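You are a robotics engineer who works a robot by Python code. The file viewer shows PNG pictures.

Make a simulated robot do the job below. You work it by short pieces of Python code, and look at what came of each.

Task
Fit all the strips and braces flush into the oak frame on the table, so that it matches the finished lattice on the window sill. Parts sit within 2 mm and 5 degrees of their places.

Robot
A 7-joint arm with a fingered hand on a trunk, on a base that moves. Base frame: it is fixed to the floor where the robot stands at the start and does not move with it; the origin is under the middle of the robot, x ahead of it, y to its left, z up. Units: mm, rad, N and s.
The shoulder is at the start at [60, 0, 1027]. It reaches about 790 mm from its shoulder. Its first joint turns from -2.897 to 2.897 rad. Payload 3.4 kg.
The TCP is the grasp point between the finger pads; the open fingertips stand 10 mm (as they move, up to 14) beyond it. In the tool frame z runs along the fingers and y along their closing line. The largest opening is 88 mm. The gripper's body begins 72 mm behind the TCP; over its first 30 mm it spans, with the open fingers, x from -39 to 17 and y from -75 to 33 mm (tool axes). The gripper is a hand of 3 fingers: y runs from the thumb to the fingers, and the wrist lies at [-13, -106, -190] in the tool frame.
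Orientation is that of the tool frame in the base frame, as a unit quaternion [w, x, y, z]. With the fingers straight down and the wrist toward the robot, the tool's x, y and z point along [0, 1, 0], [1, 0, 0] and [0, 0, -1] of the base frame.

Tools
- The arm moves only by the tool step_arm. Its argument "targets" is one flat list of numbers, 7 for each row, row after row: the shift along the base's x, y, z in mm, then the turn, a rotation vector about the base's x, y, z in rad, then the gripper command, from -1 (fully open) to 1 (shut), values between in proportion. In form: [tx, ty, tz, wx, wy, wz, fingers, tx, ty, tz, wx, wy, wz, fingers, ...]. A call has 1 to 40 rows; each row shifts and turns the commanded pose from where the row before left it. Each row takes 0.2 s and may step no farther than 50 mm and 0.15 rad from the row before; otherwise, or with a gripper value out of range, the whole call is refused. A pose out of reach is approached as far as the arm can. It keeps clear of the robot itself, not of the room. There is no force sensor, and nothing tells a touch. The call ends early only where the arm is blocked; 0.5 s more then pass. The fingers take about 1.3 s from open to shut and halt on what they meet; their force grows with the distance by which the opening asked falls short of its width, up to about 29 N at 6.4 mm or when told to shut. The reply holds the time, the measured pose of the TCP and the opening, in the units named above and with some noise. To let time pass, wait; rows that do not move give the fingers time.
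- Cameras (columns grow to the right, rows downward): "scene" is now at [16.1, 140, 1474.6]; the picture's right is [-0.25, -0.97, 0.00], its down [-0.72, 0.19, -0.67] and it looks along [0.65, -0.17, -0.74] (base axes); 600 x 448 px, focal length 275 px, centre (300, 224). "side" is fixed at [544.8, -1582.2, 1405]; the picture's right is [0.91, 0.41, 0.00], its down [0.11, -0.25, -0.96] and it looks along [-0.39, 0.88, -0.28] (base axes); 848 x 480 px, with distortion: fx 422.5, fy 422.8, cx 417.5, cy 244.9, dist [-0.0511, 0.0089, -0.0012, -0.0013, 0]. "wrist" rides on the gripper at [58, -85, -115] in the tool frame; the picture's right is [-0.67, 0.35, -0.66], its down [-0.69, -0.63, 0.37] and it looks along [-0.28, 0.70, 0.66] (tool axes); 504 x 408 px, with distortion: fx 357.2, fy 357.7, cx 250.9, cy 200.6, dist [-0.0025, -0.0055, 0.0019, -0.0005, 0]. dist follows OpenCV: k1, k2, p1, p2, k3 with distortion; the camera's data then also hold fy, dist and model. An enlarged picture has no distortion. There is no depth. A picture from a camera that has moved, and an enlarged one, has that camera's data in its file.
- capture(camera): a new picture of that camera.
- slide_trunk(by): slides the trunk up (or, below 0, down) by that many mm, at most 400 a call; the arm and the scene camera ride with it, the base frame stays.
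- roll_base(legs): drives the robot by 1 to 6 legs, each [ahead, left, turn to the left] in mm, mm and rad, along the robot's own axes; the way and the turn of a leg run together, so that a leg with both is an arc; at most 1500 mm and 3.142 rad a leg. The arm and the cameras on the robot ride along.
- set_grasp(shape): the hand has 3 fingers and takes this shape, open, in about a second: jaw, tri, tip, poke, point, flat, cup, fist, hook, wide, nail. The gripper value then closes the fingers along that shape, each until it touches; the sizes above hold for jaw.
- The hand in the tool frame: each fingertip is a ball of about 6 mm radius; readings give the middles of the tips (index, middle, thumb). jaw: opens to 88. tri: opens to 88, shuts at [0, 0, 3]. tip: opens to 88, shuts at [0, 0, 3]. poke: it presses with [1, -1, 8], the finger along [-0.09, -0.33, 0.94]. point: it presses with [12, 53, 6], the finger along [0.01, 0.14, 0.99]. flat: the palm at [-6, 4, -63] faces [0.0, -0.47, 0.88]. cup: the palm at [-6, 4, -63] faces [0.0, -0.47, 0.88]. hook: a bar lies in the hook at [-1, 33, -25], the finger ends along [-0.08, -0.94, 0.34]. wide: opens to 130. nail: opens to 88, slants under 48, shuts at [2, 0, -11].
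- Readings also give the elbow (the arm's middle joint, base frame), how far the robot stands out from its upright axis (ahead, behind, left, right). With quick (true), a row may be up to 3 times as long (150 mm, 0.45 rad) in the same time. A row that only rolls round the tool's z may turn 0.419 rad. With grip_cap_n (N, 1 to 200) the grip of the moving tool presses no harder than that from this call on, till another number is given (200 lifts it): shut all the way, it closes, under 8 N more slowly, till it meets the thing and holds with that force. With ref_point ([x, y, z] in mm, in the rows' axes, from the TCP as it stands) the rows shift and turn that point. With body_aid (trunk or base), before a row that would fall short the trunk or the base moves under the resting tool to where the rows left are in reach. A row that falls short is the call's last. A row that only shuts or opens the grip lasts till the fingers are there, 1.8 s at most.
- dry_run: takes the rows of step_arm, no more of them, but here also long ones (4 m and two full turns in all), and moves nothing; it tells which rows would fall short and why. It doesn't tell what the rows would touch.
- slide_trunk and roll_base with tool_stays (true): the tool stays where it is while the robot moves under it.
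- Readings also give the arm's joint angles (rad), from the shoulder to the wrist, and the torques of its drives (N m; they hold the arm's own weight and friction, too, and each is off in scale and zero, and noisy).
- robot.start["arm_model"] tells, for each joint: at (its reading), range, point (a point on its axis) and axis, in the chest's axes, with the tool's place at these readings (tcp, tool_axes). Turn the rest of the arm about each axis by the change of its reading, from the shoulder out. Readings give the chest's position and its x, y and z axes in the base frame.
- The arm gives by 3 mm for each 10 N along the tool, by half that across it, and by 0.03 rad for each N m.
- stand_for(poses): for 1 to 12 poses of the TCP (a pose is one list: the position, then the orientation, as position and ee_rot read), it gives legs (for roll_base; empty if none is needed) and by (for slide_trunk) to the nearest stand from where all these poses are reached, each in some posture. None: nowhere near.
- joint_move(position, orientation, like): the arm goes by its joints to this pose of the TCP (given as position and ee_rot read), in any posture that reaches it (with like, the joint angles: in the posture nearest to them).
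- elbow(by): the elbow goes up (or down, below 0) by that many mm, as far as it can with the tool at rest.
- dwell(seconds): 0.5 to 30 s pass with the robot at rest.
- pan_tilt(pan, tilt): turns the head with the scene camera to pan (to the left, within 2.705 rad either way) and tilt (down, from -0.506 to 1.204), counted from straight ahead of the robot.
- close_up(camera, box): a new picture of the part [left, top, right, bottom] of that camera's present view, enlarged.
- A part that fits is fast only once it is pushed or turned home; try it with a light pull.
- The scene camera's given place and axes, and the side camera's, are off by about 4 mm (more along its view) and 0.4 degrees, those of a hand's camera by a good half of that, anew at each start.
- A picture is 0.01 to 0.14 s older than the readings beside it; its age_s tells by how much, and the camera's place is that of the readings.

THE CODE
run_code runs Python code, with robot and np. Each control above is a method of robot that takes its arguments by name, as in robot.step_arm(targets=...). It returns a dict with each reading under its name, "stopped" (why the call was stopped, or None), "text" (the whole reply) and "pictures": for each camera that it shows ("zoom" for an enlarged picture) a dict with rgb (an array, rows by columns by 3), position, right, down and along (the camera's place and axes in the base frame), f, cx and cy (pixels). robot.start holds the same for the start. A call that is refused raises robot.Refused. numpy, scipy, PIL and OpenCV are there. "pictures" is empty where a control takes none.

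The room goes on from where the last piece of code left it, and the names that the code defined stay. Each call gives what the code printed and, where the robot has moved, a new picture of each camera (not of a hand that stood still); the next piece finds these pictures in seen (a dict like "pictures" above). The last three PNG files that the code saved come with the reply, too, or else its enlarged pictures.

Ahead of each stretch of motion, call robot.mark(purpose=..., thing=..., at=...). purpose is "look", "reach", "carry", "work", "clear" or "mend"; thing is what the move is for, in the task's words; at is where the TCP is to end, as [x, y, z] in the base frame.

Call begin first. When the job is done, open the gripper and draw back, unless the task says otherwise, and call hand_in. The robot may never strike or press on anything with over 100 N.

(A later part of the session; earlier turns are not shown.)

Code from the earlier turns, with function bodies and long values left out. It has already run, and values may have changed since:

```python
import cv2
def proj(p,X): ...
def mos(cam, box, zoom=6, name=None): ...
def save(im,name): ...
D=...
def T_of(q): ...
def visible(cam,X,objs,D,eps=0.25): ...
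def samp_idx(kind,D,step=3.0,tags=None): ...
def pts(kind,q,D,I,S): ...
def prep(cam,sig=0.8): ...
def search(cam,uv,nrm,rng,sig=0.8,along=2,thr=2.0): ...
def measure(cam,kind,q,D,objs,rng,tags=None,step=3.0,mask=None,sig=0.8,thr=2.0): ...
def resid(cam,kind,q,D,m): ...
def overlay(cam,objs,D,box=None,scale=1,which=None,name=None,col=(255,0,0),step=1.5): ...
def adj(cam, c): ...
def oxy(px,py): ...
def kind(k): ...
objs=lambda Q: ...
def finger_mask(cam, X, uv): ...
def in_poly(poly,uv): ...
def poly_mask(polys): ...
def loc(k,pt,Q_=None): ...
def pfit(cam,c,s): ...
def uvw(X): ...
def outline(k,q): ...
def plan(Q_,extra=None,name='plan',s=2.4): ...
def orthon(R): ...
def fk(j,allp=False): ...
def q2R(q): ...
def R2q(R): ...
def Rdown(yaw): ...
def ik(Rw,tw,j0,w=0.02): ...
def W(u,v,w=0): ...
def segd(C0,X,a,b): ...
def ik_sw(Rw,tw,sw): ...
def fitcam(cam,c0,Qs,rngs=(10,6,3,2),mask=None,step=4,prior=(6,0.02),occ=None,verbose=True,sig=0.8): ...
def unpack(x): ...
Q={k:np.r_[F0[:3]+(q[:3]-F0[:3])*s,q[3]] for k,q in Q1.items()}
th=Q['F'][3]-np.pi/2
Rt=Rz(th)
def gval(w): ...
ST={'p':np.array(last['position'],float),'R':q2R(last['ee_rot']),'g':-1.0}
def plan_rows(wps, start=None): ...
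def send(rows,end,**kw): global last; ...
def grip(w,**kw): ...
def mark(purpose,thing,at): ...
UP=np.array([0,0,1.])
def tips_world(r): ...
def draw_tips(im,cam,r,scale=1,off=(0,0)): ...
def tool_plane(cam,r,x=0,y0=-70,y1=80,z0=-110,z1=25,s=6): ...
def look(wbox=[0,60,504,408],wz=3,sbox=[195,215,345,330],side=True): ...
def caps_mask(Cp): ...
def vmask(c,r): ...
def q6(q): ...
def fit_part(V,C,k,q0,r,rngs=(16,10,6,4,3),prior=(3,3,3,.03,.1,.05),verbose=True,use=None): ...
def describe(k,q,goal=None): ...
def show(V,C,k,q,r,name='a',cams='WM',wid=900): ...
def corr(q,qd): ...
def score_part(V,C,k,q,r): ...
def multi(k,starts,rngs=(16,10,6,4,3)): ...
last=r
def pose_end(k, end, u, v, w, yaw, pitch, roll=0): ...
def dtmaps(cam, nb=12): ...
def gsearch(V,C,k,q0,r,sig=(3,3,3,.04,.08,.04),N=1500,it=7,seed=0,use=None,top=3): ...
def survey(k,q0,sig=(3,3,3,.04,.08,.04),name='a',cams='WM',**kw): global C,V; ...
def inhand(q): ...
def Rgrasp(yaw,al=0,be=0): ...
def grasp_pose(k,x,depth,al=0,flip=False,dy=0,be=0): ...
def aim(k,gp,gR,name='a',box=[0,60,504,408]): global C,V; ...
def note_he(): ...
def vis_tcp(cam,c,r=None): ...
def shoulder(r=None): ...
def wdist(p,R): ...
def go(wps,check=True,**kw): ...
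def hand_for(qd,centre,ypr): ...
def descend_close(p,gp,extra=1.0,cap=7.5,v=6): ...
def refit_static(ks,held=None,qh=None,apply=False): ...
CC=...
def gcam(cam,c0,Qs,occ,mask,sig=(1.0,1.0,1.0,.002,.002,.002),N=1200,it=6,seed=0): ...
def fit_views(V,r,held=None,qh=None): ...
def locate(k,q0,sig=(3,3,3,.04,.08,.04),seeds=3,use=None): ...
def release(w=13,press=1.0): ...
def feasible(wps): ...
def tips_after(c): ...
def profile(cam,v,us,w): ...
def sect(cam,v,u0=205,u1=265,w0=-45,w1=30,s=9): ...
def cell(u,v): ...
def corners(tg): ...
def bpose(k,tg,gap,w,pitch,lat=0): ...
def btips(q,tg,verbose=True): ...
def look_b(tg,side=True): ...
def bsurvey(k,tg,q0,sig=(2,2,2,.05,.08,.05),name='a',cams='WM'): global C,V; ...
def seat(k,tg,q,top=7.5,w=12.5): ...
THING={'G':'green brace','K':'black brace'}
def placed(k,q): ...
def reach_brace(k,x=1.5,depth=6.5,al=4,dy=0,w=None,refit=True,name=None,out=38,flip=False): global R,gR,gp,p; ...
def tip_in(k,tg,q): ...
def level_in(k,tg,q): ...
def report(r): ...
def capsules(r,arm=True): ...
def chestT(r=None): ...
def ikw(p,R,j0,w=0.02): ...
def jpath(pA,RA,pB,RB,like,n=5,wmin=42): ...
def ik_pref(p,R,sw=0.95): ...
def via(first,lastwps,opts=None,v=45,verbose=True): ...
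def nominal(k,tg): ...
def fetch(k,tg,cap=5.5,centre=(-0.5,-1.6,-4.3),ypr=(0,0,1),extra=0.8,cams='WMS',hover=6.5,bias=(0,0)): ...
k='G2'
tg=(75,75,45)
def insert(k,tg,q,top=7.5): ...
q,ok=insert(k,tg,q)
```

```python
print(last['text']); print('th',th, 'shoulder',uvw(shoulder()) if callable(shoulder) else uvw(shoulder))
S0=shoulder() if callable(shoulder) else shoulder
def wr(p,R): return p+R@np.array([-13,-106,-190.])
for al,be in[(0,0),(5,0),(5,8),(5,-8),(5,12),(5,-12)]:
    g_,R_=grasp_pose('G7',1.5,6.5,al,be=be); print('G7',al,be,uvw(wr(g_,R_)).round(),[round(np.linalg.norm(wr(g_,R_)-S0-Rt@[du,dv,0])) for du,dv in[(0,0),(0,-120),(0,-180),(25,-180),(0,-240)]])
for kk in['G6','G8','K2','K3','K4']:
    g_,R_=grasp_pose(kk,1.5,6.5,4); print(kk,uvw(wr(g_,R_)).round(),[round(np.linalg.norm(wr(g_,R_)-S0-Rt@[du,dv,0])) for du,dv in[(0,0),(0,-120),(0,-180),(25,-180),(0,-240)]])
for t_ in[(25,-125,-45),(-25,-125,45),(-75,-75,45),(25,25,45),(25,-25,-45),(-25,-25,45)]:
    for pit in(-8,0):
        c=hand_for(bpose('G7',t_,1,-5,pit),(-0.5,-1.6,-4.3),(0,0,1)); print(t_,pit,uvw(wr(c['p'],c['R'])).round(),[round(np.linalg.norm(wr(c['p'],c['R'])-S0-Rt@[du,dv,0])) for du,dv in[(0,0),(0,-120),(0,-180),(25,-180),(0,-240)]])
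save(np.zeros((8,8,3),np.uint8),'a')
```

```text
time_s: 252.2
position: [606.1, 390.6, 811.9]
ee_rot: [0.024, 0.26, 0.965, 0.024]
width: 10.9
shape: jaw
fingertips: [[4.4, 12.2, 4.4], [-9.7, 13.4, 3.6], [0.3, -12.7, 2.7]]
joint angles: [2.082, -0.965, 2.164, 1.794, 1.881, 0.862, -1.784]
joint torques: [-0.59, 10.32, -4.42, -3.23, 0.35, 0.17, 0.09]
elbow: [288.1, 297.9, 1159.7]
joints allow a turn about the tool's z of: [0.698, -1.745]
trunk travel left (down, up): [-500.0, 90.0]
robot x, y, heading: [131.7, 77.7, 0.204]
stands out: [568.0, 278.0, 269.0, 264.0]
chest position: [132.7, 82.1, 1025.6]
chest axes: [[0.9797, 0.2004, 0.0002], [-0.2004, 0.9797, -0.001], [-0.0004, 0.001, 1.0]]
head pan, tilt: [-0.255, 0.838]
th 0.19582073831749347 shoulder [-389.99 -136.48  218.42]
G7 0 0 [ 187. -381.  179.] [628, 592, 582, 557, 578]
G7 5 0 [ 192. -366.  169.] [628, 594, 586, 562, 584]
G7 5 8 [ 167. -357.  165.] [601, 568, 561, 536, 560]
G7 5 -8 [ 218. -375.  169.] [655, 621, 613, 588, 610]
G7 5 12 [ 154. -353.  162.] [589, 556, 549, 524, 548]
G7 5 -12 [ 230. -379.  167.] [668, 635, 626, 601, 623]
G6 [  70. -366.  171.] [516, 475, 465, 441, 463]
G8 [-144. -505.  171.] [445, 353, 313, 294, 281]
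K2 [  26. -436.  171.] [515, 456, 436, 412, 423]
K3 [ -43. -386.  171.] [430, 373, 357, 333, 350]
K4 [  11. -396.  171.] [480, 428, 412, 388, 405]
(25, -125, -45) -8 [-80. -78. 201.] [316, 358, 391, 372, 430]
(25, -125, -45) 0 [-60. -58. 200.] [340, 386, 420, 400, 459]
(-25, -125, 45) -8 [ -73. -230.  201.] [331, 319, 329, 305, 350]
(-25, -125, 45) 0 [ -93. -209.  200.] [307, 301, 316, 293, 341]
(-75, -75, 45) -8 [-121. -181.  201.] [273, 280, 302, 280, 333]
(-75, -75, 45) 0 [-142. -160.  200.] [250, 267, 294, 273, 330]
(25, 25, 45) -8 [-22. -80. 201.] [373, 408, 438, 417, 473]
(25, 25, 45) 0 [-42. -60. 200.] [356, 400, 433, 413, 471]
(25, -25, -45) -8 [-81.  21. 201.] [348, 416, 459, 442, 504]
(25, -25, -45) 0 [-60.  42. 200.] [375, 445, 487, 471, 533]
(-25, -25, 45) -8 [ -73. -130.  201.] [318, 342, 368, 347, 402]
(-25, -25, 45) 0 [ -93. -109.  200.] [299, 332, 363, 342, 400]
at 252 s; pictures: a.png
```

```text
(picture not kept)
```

```python
k='K3'; tg=(25,25,45)
gp,gR=grasp_pose(k,1.5,6.5,4); mark('reach',THING['K'],gp)
go([dict(p=ST['p']+UP*50,v=22)])
r=robot.roll_base(legs=[[0,-150,0]]); last=r; print(r['text'])
ST.update(p=np.array(r['position'],float),R=q2R(r['ee_rot']))
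seen_scene=robot.capture(camera='scene')['pictures']['scene']
print(uvw(ST['p']),uvw(shoulder()))
V={'W':mos('wrist',[0,60,504,408],3),'S':mos('side',[545,230,686,310],6)}
a=proj(seen_scene,np.array([W(210,170,0),W(-120,170,0),W(210,-540,0),W(-120,-540,0)])); print(a)
V['M']=mos('scene',[float(a[:,0].min()-8),float(a[:,1].min()-8),float(a[:,0].max()+8),float(a[:,1].max()+12)],5)
C=fit_views(V,last); print(C['M'],CC['M']); p,R=vis_tcp(V['W'],C['W']); print('vision-reading',(p-ST['p'])@Rt)
im=V['M']['rgb'].copy(); ca=adj(V['M'],CC['M'])
for kk,qq in Q.items():
    I,S=samp_idx(kind(kk),D,4); X,_=pts(kind(kk),qq,D,I,S); v=visible(ca,X,objs(Q),D)
    for u in proj(ca,X[v]): cv2.circle(im,(int(u[0]*16),int(u[1]*16)),12,(255,0,0),-1,cv2.LINE_AA,4)
save(im,'a')
```

```text
t 253.6  tcp [72.8 76.9 55.7] err [-0.7 -0.2  0.5] w 11.4 j [2.0, -0.9, 2.1, 1.8, 1.7, 0.9, -1.7]
time_s: 255.0
position: [635.7, 245.7, 862.7]
ee_rot: [0.024, 0.26, 0.965, 0.024]
width: 11.4
shape: jaw
fingertips: [[4.4, 12.2, 4.4], [-8.6, 13.0, 4.0], [0.3, -12.7, 2.7]]
joint angles: [2.016, -0.866, 2.063, 1.799, 1.73, 0.887, -1.655]
joint torques: [-0.56, 9.41, -4.59, -3.67, 0.27, 0.02, 0.13]
elbow: [301.7, 141.0, 1185.2]
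trunk travel left (down, up): [-499.0, 91.0]
robot x, y, heading: [162.6, -65.2, 0.2]
stands out: [567.0, 278.0, 269.0, 279.0]
chest position: [161.8, -64.3, 1024.8]
chest axes: [[0.9797, 0.2004, 0.0002], [-0.2004, 0.9797, -0.0018], [-0.0005, 0.0017, 1.0]]
head pan, tilt: [-0.255, 0.838]
[ 74.63 -72.84  55.21] [-389.93 -285.75  217.62]
[[151.17 236.74]
 [136.38 342.09]
 [362.58 198.98]
 [409.32 277.5 ]]
fitcam n 842 med 0.44 [-1.22 -1.96  0.28] [-0.22 -0.21  0.08]
[ 0.73 -2.96  1.97  0.   -0.    0.  ] [ 0.8  -3.    2.25  0.   -0.    0.  ]
vision-reading [ 0.72  1.98 -0.6 ]
at 255 s; pictures: scene, wrist, side, a.png
```

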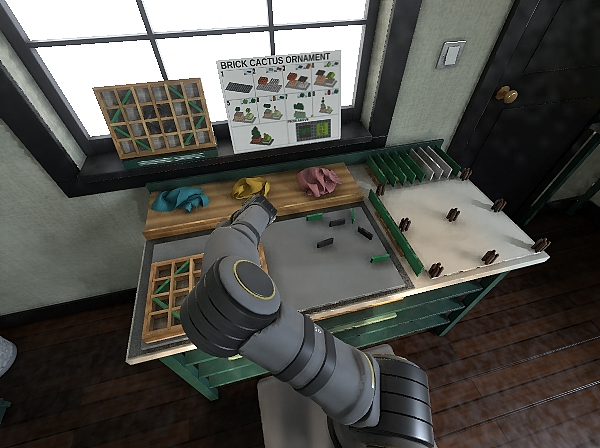

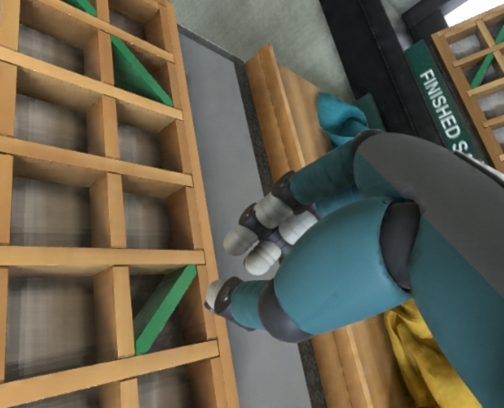

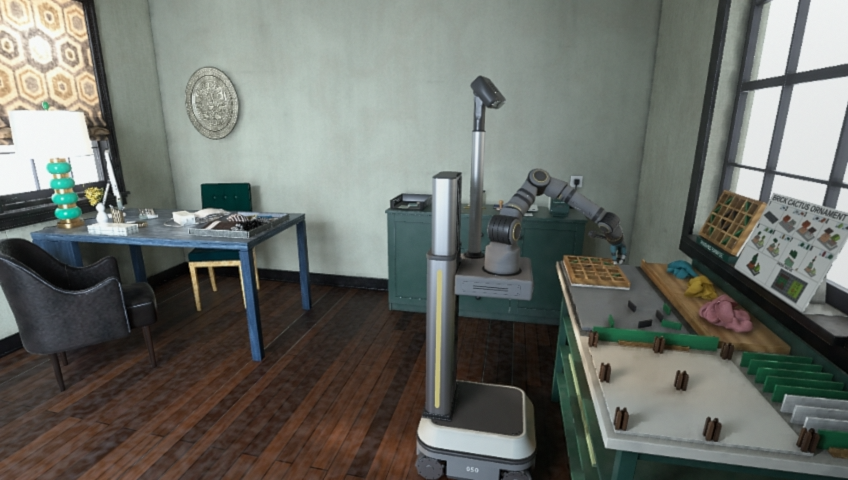

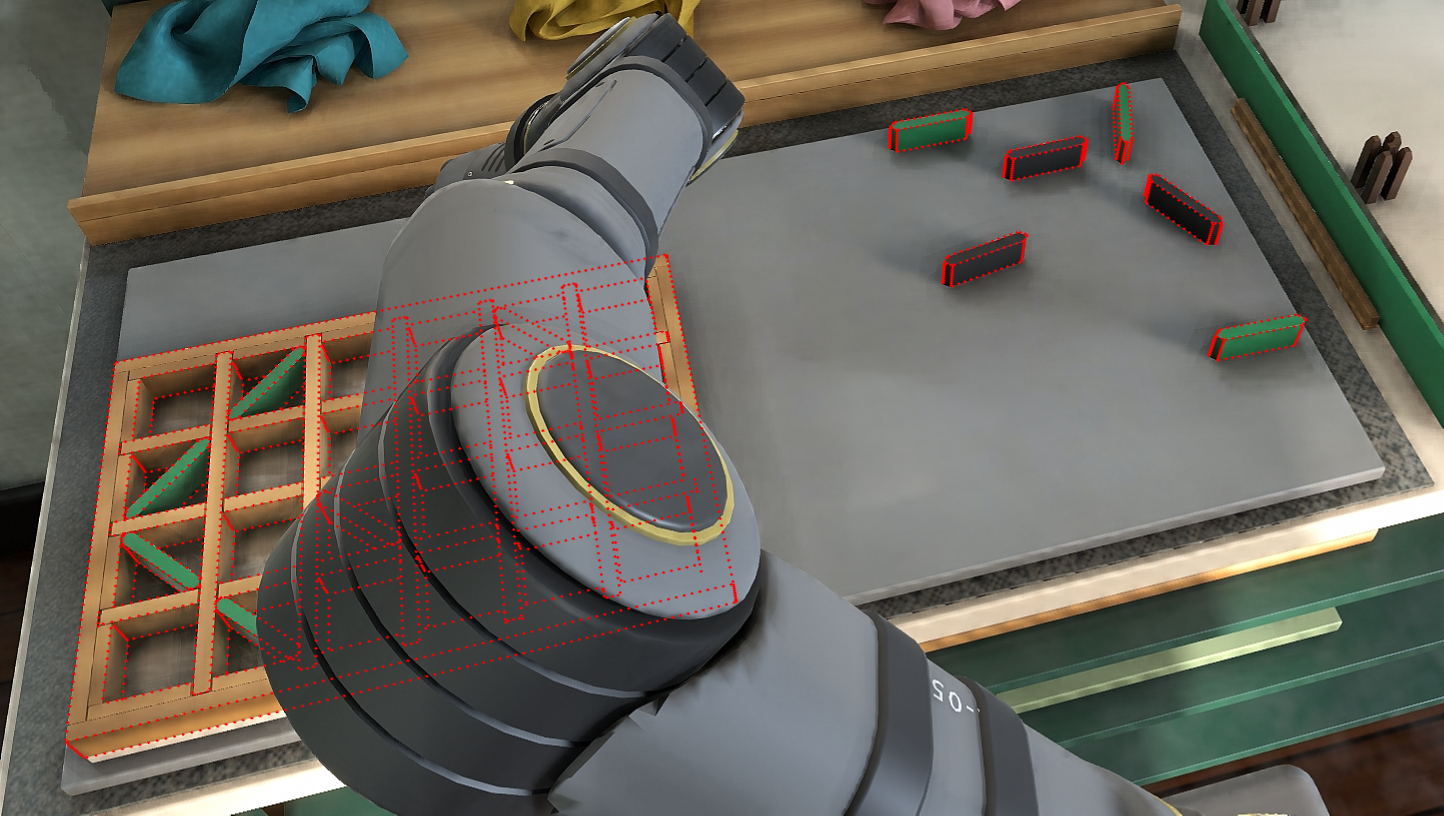

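```python
gp,gR=grasp_pose(k,1.5,6.5,4)
first=[dict(p=ST['p']+Rt@[0,-6,0.5],v=30)]; lastw=[dict(p=gp+UP*58,R=gR,v=45,r=36),dict(p=gp+UP*18+Rt@[0.3,1.0,0],v=20)]
wps=via(first,lastw); print([uvw(w['p']).round() for w in wps])
go(wps); p,R=aim(k,gp,gR,name='a'); note_he(); refit_static([k])
```

```text
joint arc 1.0 [ 2.3 -1.   1.8  2.   2.   1.  -1.6] tilt 3
[array([ 75., -79.,  56.]), array([  84., -126.,   50.]), array([  89., -173.,   46.]), array([  90., -220.,   44.]), array([  88., -266.,   44.]), array([  82., -311.,   44.]), array([  73., -355.,   47.]), array([  73., -354.,    7.])]
t 257.9  tcp [  70.5 -351.9    9.3] err [-2.5  1.7  2.5] w 11.4 j [2.5, -1.0, 2.0, 2.0, 2.0, 0.9, -1.8]
fitcam n 241 med 0.31 [ 1.67 -0.56 -0.86] [-0.14 -0.41  0.05]
vision tcp - grasp (uvw) [-1.56  1.19 20.55] rot [0.06 0.02 0.16]
K3 [  72.59 -356.07   -8.02] moved [-0.01  0.01 -0.01] dyaw 0.03
at 258 s; pictures: scene, wrist, side, a.png
```

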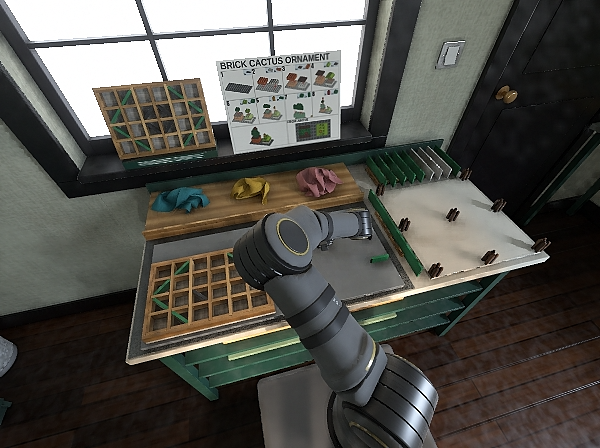

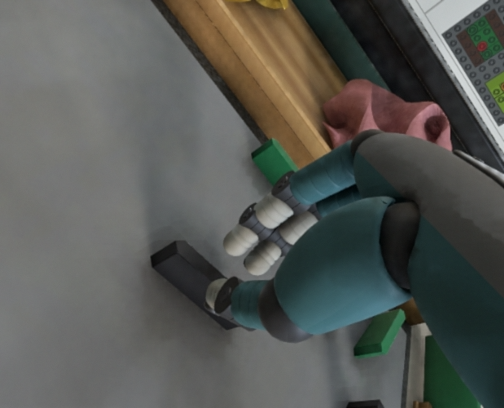

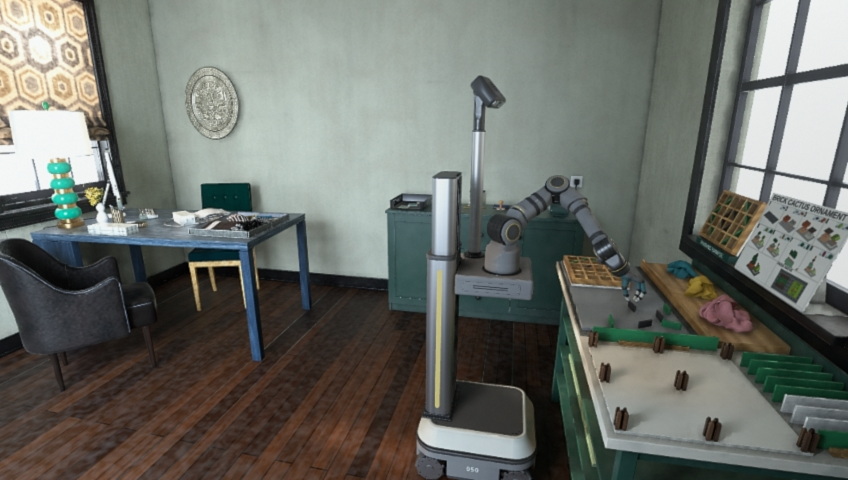

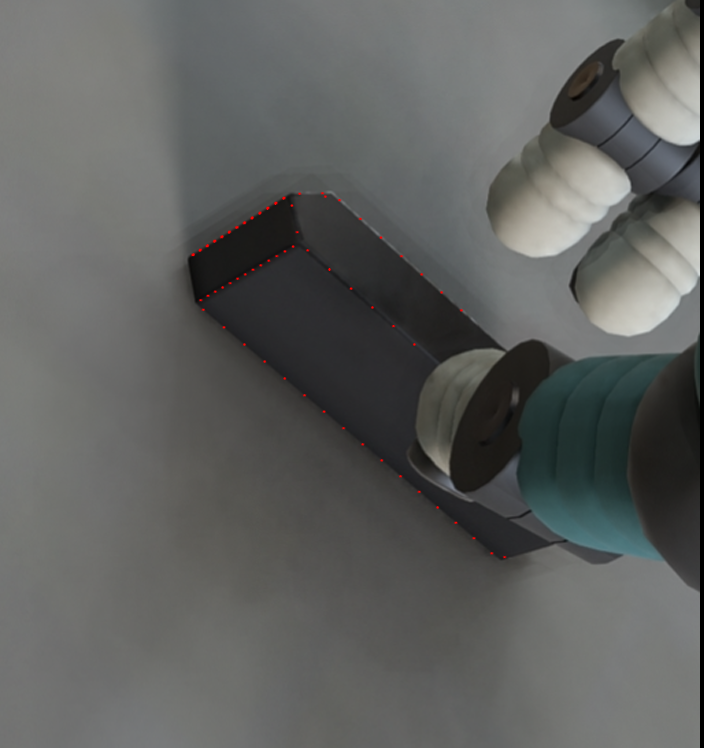

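```python
def settle():
    # about half of the lag after a fast move goes away in the next slow one
    global p
    p=p-0.4*(np.array(last['position'])-ST['p'])
settle()
q=fetch(k,tg,hover=7.5,centre=(-0.8,-2.2,-4.0),ypr=(-1,0,1.5))
```

```text
t 260.1  tcp [  73.8 -355.3  -11.1] err [ 0.2 -1.2  2.4] w 4.2 j [2.5, -1.0, 2.1, 2.0, 2.1, 0.9, -1.8]
joint arc 1.0 [ 1.7 -1.1  1.9  1.7  1.9  1.  -1.3] tilt 7
t 263.9  tcp [25.7 25.7 29.3] err [-0.9 -1.2  0.2] w 3.9 j [1.9, -0.9, 2.2, 1.8, 1.7, 0.8, -1.4]
fitcam n 595 med 0.49 [-3.47 -2.43  1.13] [-0.26 -0.08  0.05]
part K3 {'W': (100, 0.3), 'S': (182, 0.48)}
K3 top centre [26.35 25.58 33.92] yaw,roll,pitch deg [45.81  0.9  -8.76] bottom ends [ 3.31 47.51 16.96] [44.2   7.76  8.17]
  first tip gap,side,w [ 3.75 -1.28  8.17]  second tip [-1.38 -0.4  16.96]
in hand: centre [-0.76 -1.71 -5.87] yaw,pitch,roll [-0.15 -1.02  2.7 ]
at 264 s; pictures: scene, wrist, side, a.png
```

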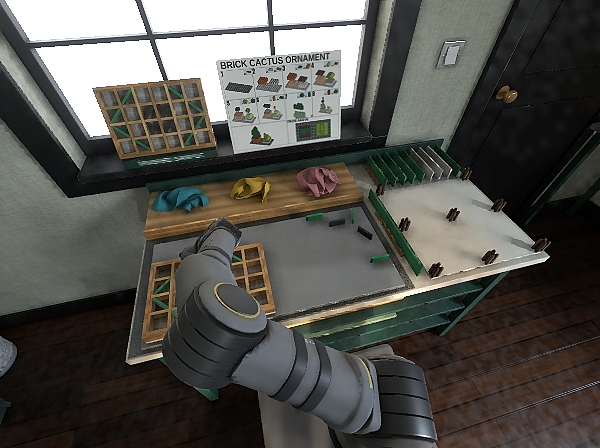

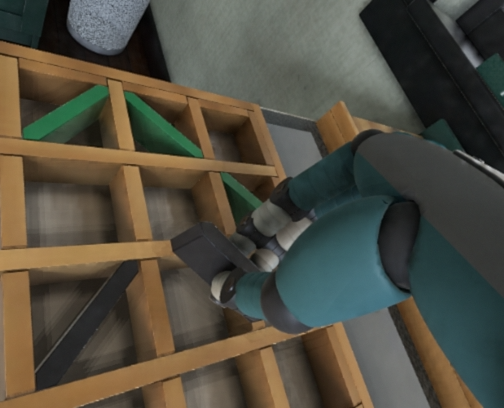

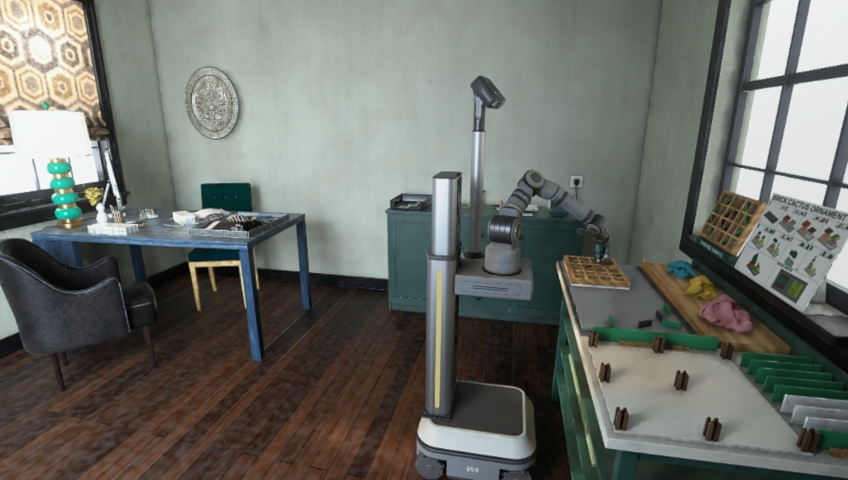

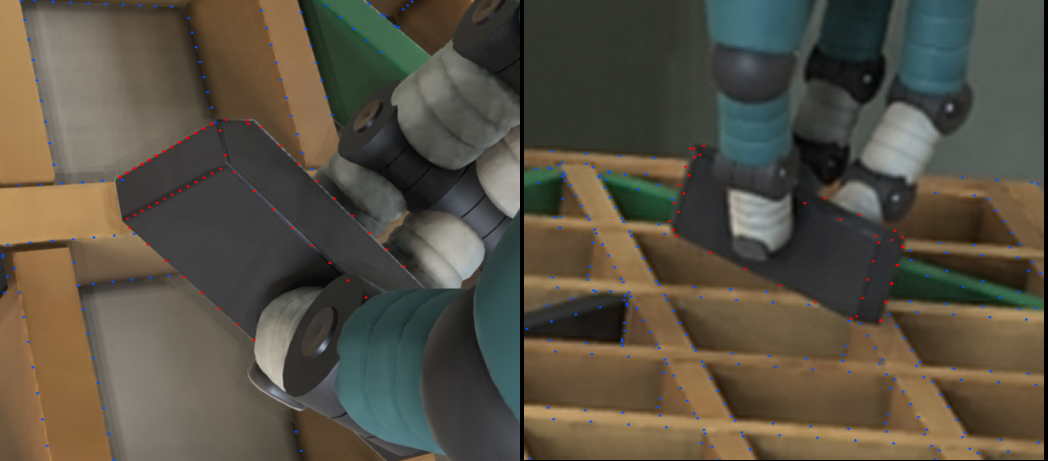

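```python
q,ok=insert(k,tg,q,top=9.8)
```

```text
t 265.5  tcp [27.8 23.4 17.4] err [ 0.  -0.7  1. ] w 3.9 j [1.9, -0.9, 2.2, 1.8, 1.8, 0.8, -1.4]
fitcam n 542 med 0.50 [-2.85 -3.    0.93] [-0.24 -0.09 -0.01]
part K3 {'W': (93, 0.42), 'S': (144, 0.35)}
K3 top centre [27.34 22.52 20.74] yaw,roll,pitch deg [44.13  0.91 -8.21] bottom ends [ 5.07 44.99  3.47] [44.83  4.   -4.77]
  first tip gap,side,w [ 0.65  0.93 -4.77]  second tip [1.64 0.13 3.47]
t 268.1  tcp [25.  24.3 13. ] err [-1.4 -1.6  0.2] w 3.8 j [1.8, -0.9, 2.2, 1.8, 1.9, 0.7, -1.5]
fitcam n 488 med 0.51 [-3.26 -2.53 -0.9 ] [-0.31 -0.08 -0.09]
part K3 {'W': (98, 0.78), 'S': (113, 0.33)}
K3 top centre [25.71 24.46 17.18] yaw,roll,pitch deg [45.4  -0.07 -2.23] bottom ends [ 4.61 45.32 -3.29] [45.66  4.83 -5.54]
  first tip gap,side,w [ 0.65 -0.24 -5.54]  second tip [ 1.09  0.23 -3.29]
t 270.1  tcp [26.4 26.   5. ] err [ 0.6 -0.4 -0.4] w 10.3 j [1.8, -0.9, 2.2, 1.8, 1.9, 0.6, -1.5]
fitcam n 458 med 0.52 [-2.32 -1.99  0.74] [-0.37 -0.22  0.05]
part K3 {'W': (38, 0.45), 'S': (37, 0.28)}
K3 top centre [25.06 25.25 -0.56] yaw,roll,pitch deg [45.16  0.25  0.44] bottom ends [  4.65  45.41 -22.39] [ 45.57   4.72 -21.95]
  first tip gap,side,w [  0.64  -0.1  -21.95]  second tip [  1.06   0.13 -22.39]
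SEATED
at 270 s; pictures: scene, wrist, side, a.png
```

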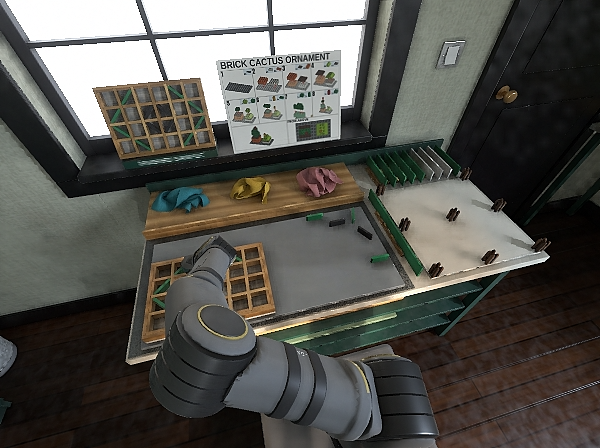

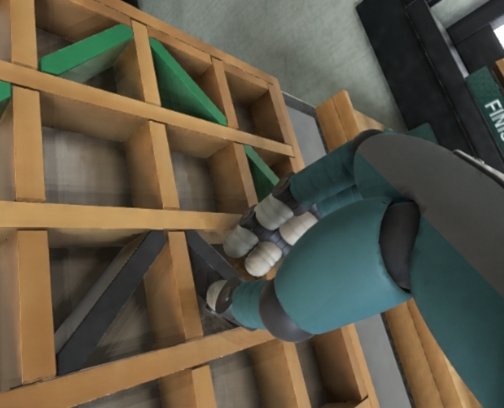

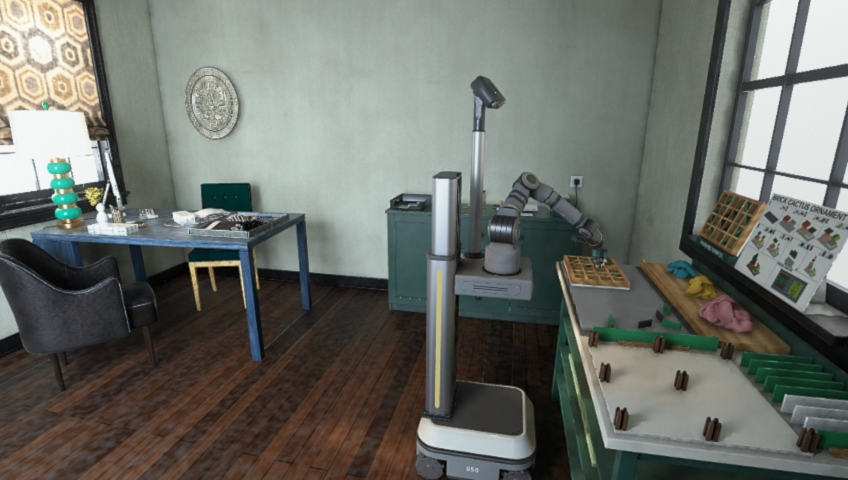

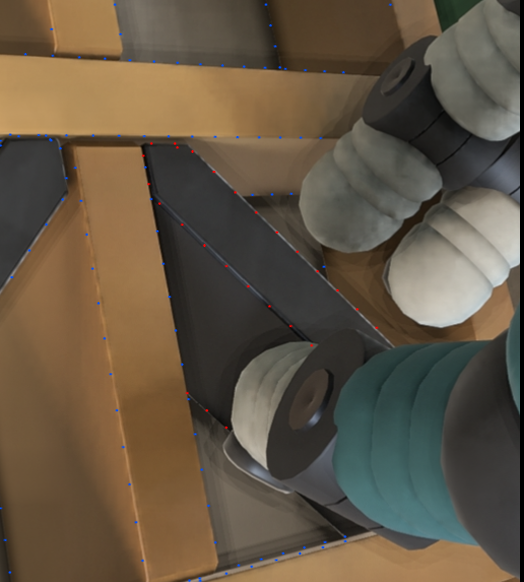

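```python
k='K2'; tg=(-25,-25,45)
reach_brace(k,x=1.5,depth=6.3,al=4,name='a'); refit_static([k])
```

```text
joint arc 1.0 [ 2.7 -1.1  1.9  1.6  1.9  0.9 -1.4] tilt 4
t 273.8  tcp [ 146.3 -419.5    6.6] err [ 0.9 -0.1 -0.4] w 10.5 j [2.7, -1.1, 2.1, 1.6, 1.9, 0.8, -1.5]
fitcam n 260 med 0.38 [-0.66 -0.95 -0.05] [ 0.01 -0.2   0.14]
vision tcp - grasp (uvw) [ 0.99 -0.29 16.06] rot [ 0.1  -0.2   0.32]
K2 [ 145.81 -422.25   -9.28] moved [ 0.88 -0.31 -1.28] dyaw 0.06
at 274 s; pictures: scene, wrist, side, a.png
```

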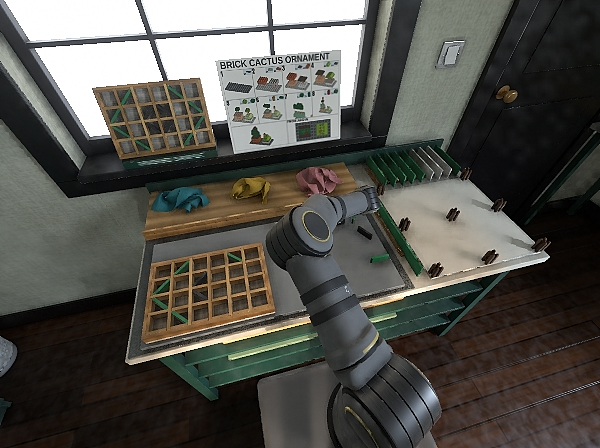

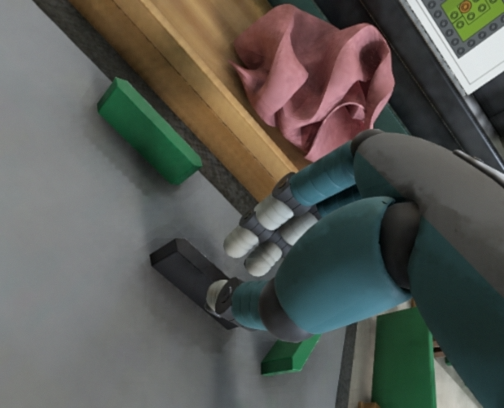

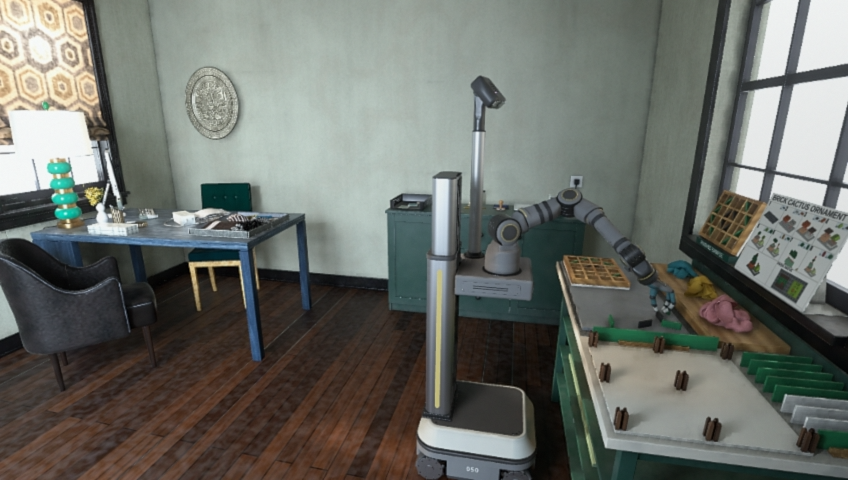

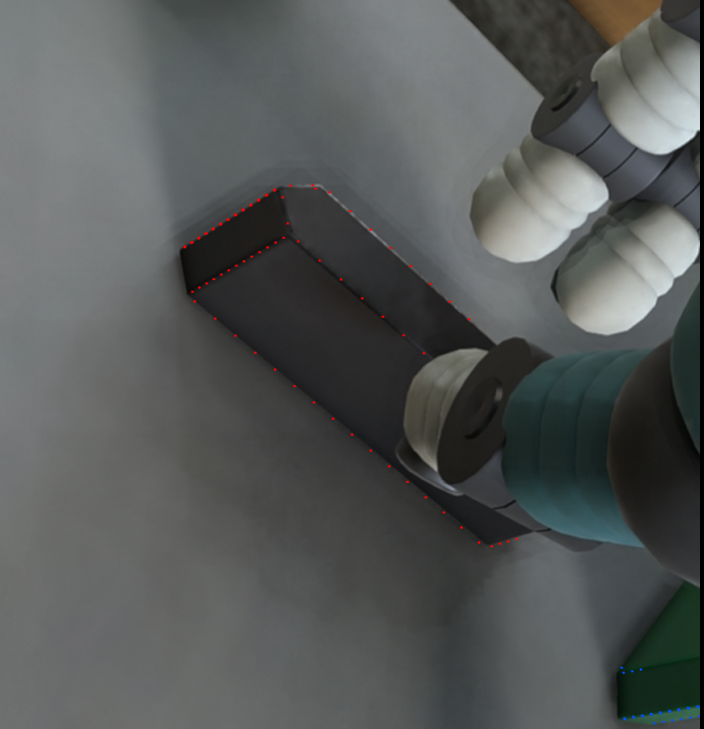

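```python
settle(); gp=gp+Rt@[0.3,0,0]
q=fetch(k,tg,hover=7.5,centre=(-0.8,-2.0,-4.2),ypr=(-1,0,2))
```

```text
t 276.0  tcp [ 145.7 -418.8   -9.8] err [0.5 0.4 0.2] w 3.3 j [2.7, -1.2, 2.1, 1.6, 2.0, 0.8, -1.5]
joint arc 1.0 [ 1.6 -1.   1.8  2.1  2.   1.1 -1.5] tilt 7
t 280.1  tcp [-25.1 -24.   29. ] err [-1.7 -0.5  0.1] w 2.5 j [1.8, -0.7, 2.1, 2.1, 1.8, 0.8, -1.6]
fitcam n 586 med 0.69 [ 0.11 -2.45  0.83] [-0.26 -0.55  0.02]
part K2 {'W': (96, 0.23), 'S': (136, 0.54)}
K2 top centre [-24.45 -25.99  31.54] yaw,roll,pitch deg [44.77 -1.97 -8.64] bottom ends [-46.3   -2.91  14.52] [ -6.12 -43.41   5.85]
  first tip gap,side,w [ 3.47 -0.48  5.85]  second tip [-1.12 -0.14 14.52]
in hand: centre [-1.63 -2.75 -3.61] yaw,pitch,roll [-0.95 -0.42 -0.1 ]
at 280 s; pictures: scene, wrist, side, a.png
```

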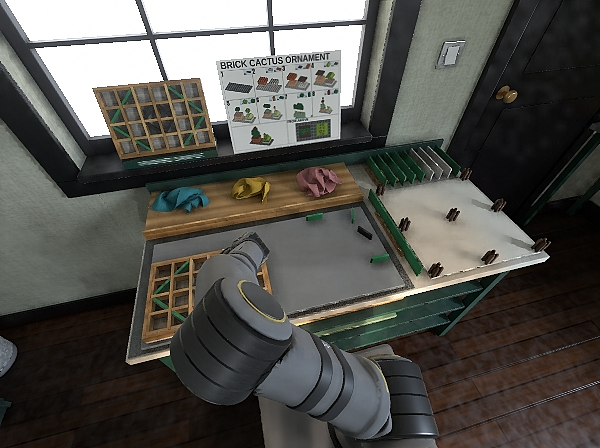

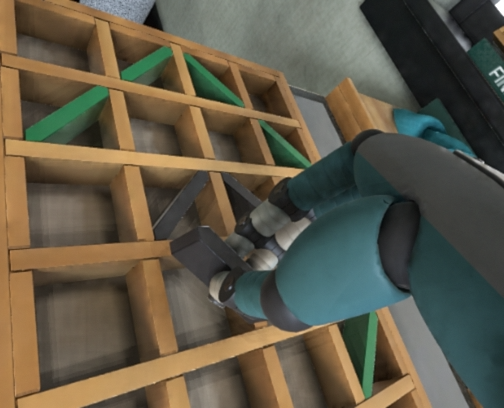

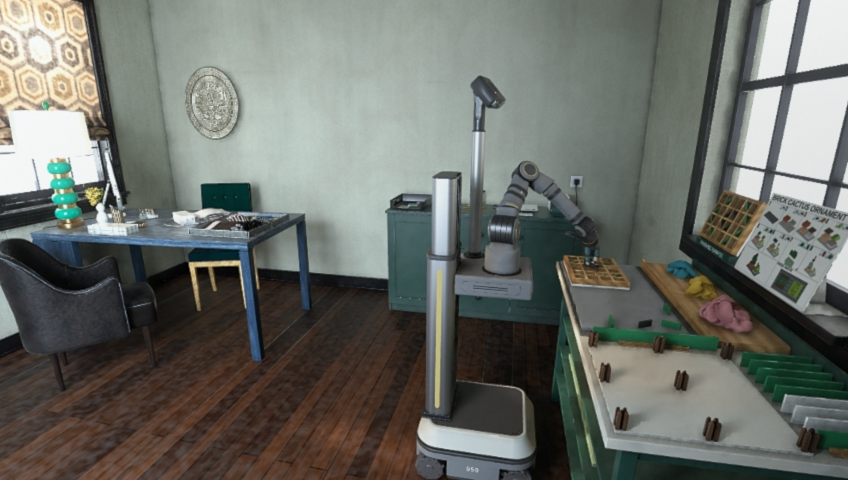

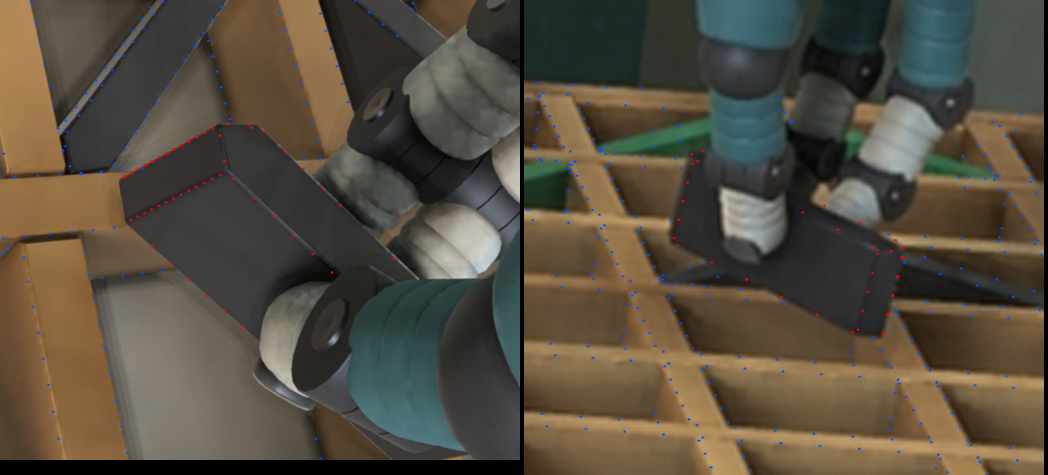

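```python
q,ok=insert(k,tg,q,top=8.0)
```

```text
t 282.1  tcp [-21.8 -24.7  17.4] err [-0.5  0.4 -1.1] w 2.5 j [1.8, -0.8, 2.1, 2.1, 1.8, 0.8, -1.6]
fitcam n 490 med 0.74 [ 0.21 -0.15  1.37] [-0.06 -0.57  0.22]
part K2 {'W': (99, 0.37), 'S': (122, 0.86)}
K2 top centre [-21.54 -26.54  21.48] yaw,roll,pitch deg [44.04  1.1  -9.12] bottom ends [-44.02  -3.89   4.72] [ -4.42 -44.85  -4.43]
  first tip gap,side,w [ 1.25 -0.66 -4.43]  second tip [ 1.18 -1.05  4.72]
t 284.7  tcp [-24.6 -26.1  13.9] err [-0.9 -1.7 -0.2] w 2.5 j [1.7, -0.8, 2.1, 2.1, 1.9, 0.6, -1.7]
fitcam n 522 med 0.62 [ 0.21 -1.77  0.32] [-0.1  -0.59  0.19]
part K2 {'W': (90, 0.38), 'S': (103, 0.46)}
K2 top centre [-24.33 -26.28  17.23] yaw,roll,pitch deg [45.92 -0.54 -1.83] bottom ends [-45.4   -5.59  -3.45] [ -3.97 -45.71  -5.29]
  first tip gap,side,w [ 0.32 -0.37 -5.29]  second tip [ 1.41  1.12 -3.45]
t 286.8  tcp [-26.2 -23.2   5.8] err [-2.2  0.1  0.9] w 9.8 j [1.7, -0.8, 2.1, 2.1, 1.9, 0.6, -1.7]
fitcam n 399 med 0.54 [-1.4  -0.61 -0.79] [ 0.36 -0.28  0.1 ]
part K2 {'W': (35, 0.4), 'S': (40, 0.21)}
K2 top centre [-24.43 -25.55  -0.1 ] yaw,roll,pitch deg [44.14 -0.63  0.07] bottom ends [-44.34  -4.7  -21.75] [ -4.15 -46.11 -21.68]
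  first tip gap,side,w [  0.17   0.04 -21.68]  second tip [  1.53  -0.26 -21.75]
SEATED
at 287 s; pictures: scene, wrist, side, a.png
```

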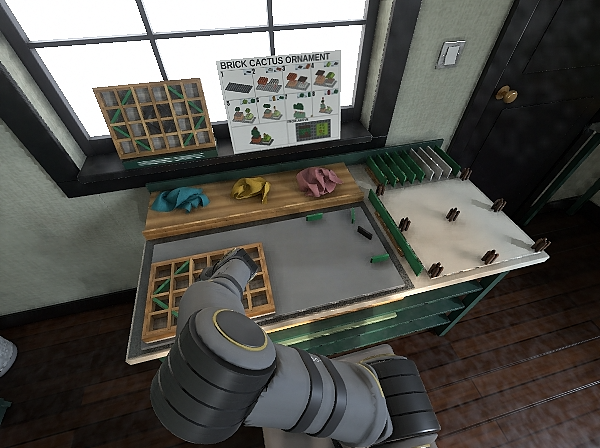

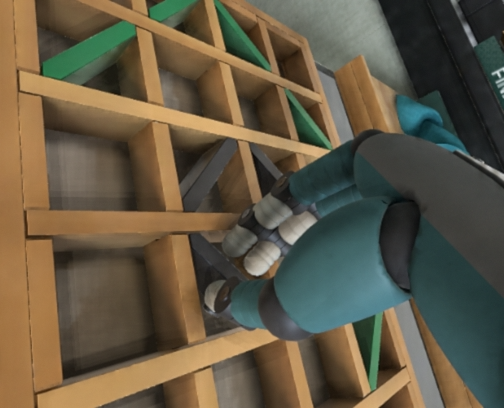

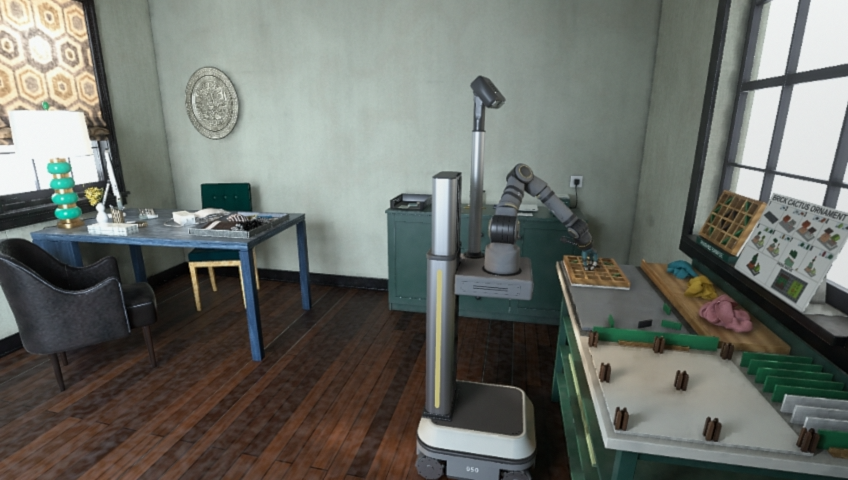

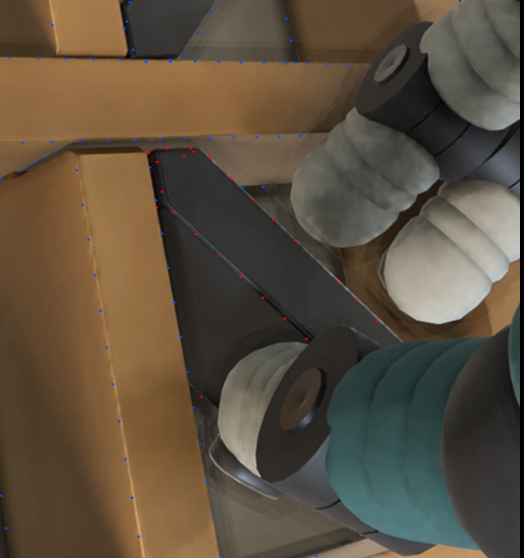

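```python
k='G6'; tg=(-75,-75,45)
reach_brace(k,x=1.5,depth=6.3,al=5,name='a'); refit_static([k])
```

```text
joint arc 1.0 [ 2.6 -1.2  2.   1.5  1.8  0.8 -1.2] tilt 6
t 290.4  tcp [ 191.2 -348.8    4.6] err [ 1.7  2.9 -2.4] w 10.9 j [2.6, -1.1, 2.1, 1.5, 1.8, 0.7, -1.3]
fitcam n 73 med 0.23 [-0.8  -0.12  1.1 ] [-0.15 -0.14  0.11]
vision tcp - grasp (uvw) [ 1.6   3.15 15.14] rot [-0.08 -0.1   0.18]
G6 [ 188.99 -354.19   -8.03] moved [ 0.02 -0.02 -0.02] dyaw -0.02
at 290 s; pictures: scene, wrist, side, a.png
```

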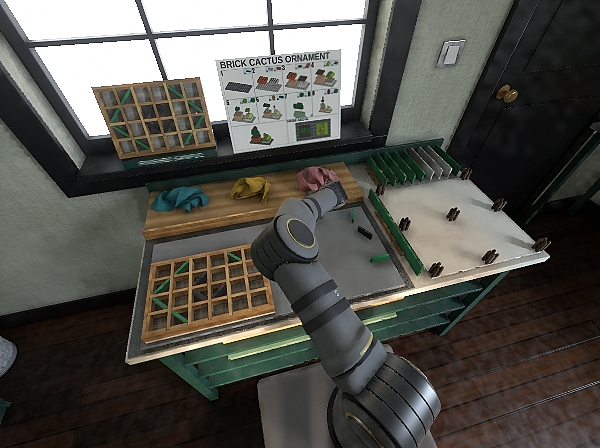

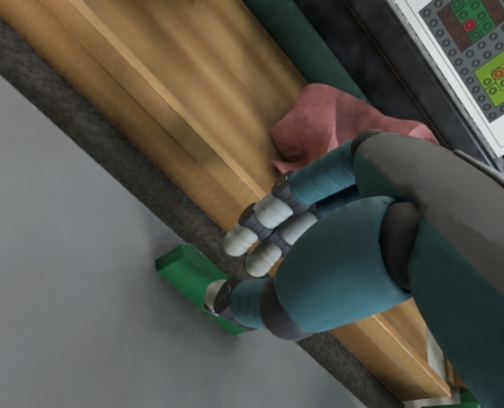

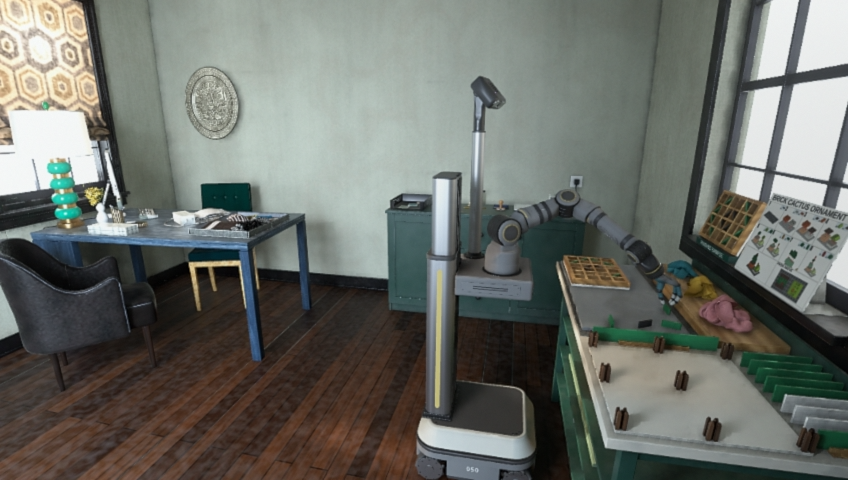

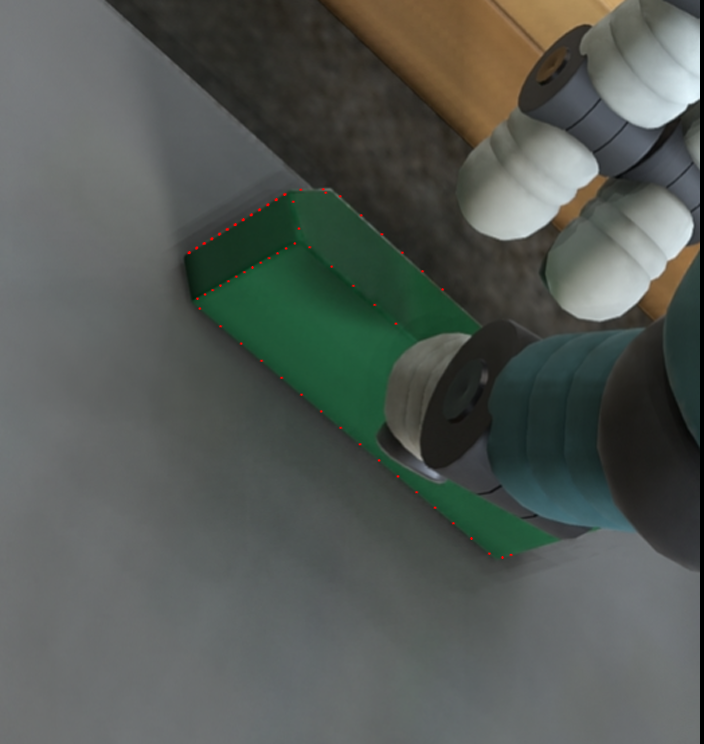

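```python
settle()
q=fetch(k,tg,hover=8,centre=(-0.8,-2.2,-4.2),ypr=(-1,0,1.5))
```

```text
t 292.6  tcp [ 188.8 -351.5  -11.6] err [ 0.2  2.2 -1.7] w 3.8 j [2.6, -1.2, 2.1, 1.5, 1.9, 0.7, -1.3]
joint arc 1.0 [ 1.5 -1.   1.7  2.3  2.   1.2 -1.6] tilt 6
t 296.3  tcp [-73.6 -74.2  30. ] err [-0.4 -0.7  0.6] w 3.5 j [1.7, -0.5, 2.0, 2.3, 1.8, 0.8, -1.8]
fitcam n 496 med 0.50 [-1.53 -2.71 -0.31] [-0.08 -0.26  0.13]
part G6 {'W': (99, 0.27), 'S': (146, 0.33)}
G6 top centre [-70.92 -74.57  33.22] yaw,roll,pitch deg [48.02  1.23 -7.69] bottom ends [-94.64 -53.85  15.66] [-52.13 -92.11   7.94]
  first tip gap,side,w [ 1.75 -3.83  7.94]  second tip [ 0.7  -1.19 15.66]
in hand: centre [-1.59 -1.47 -5.36] yaw,pitch,roll [1.61 0.22 3.06]
at 296 s; pictures: scene, wrist, side, a.png
```

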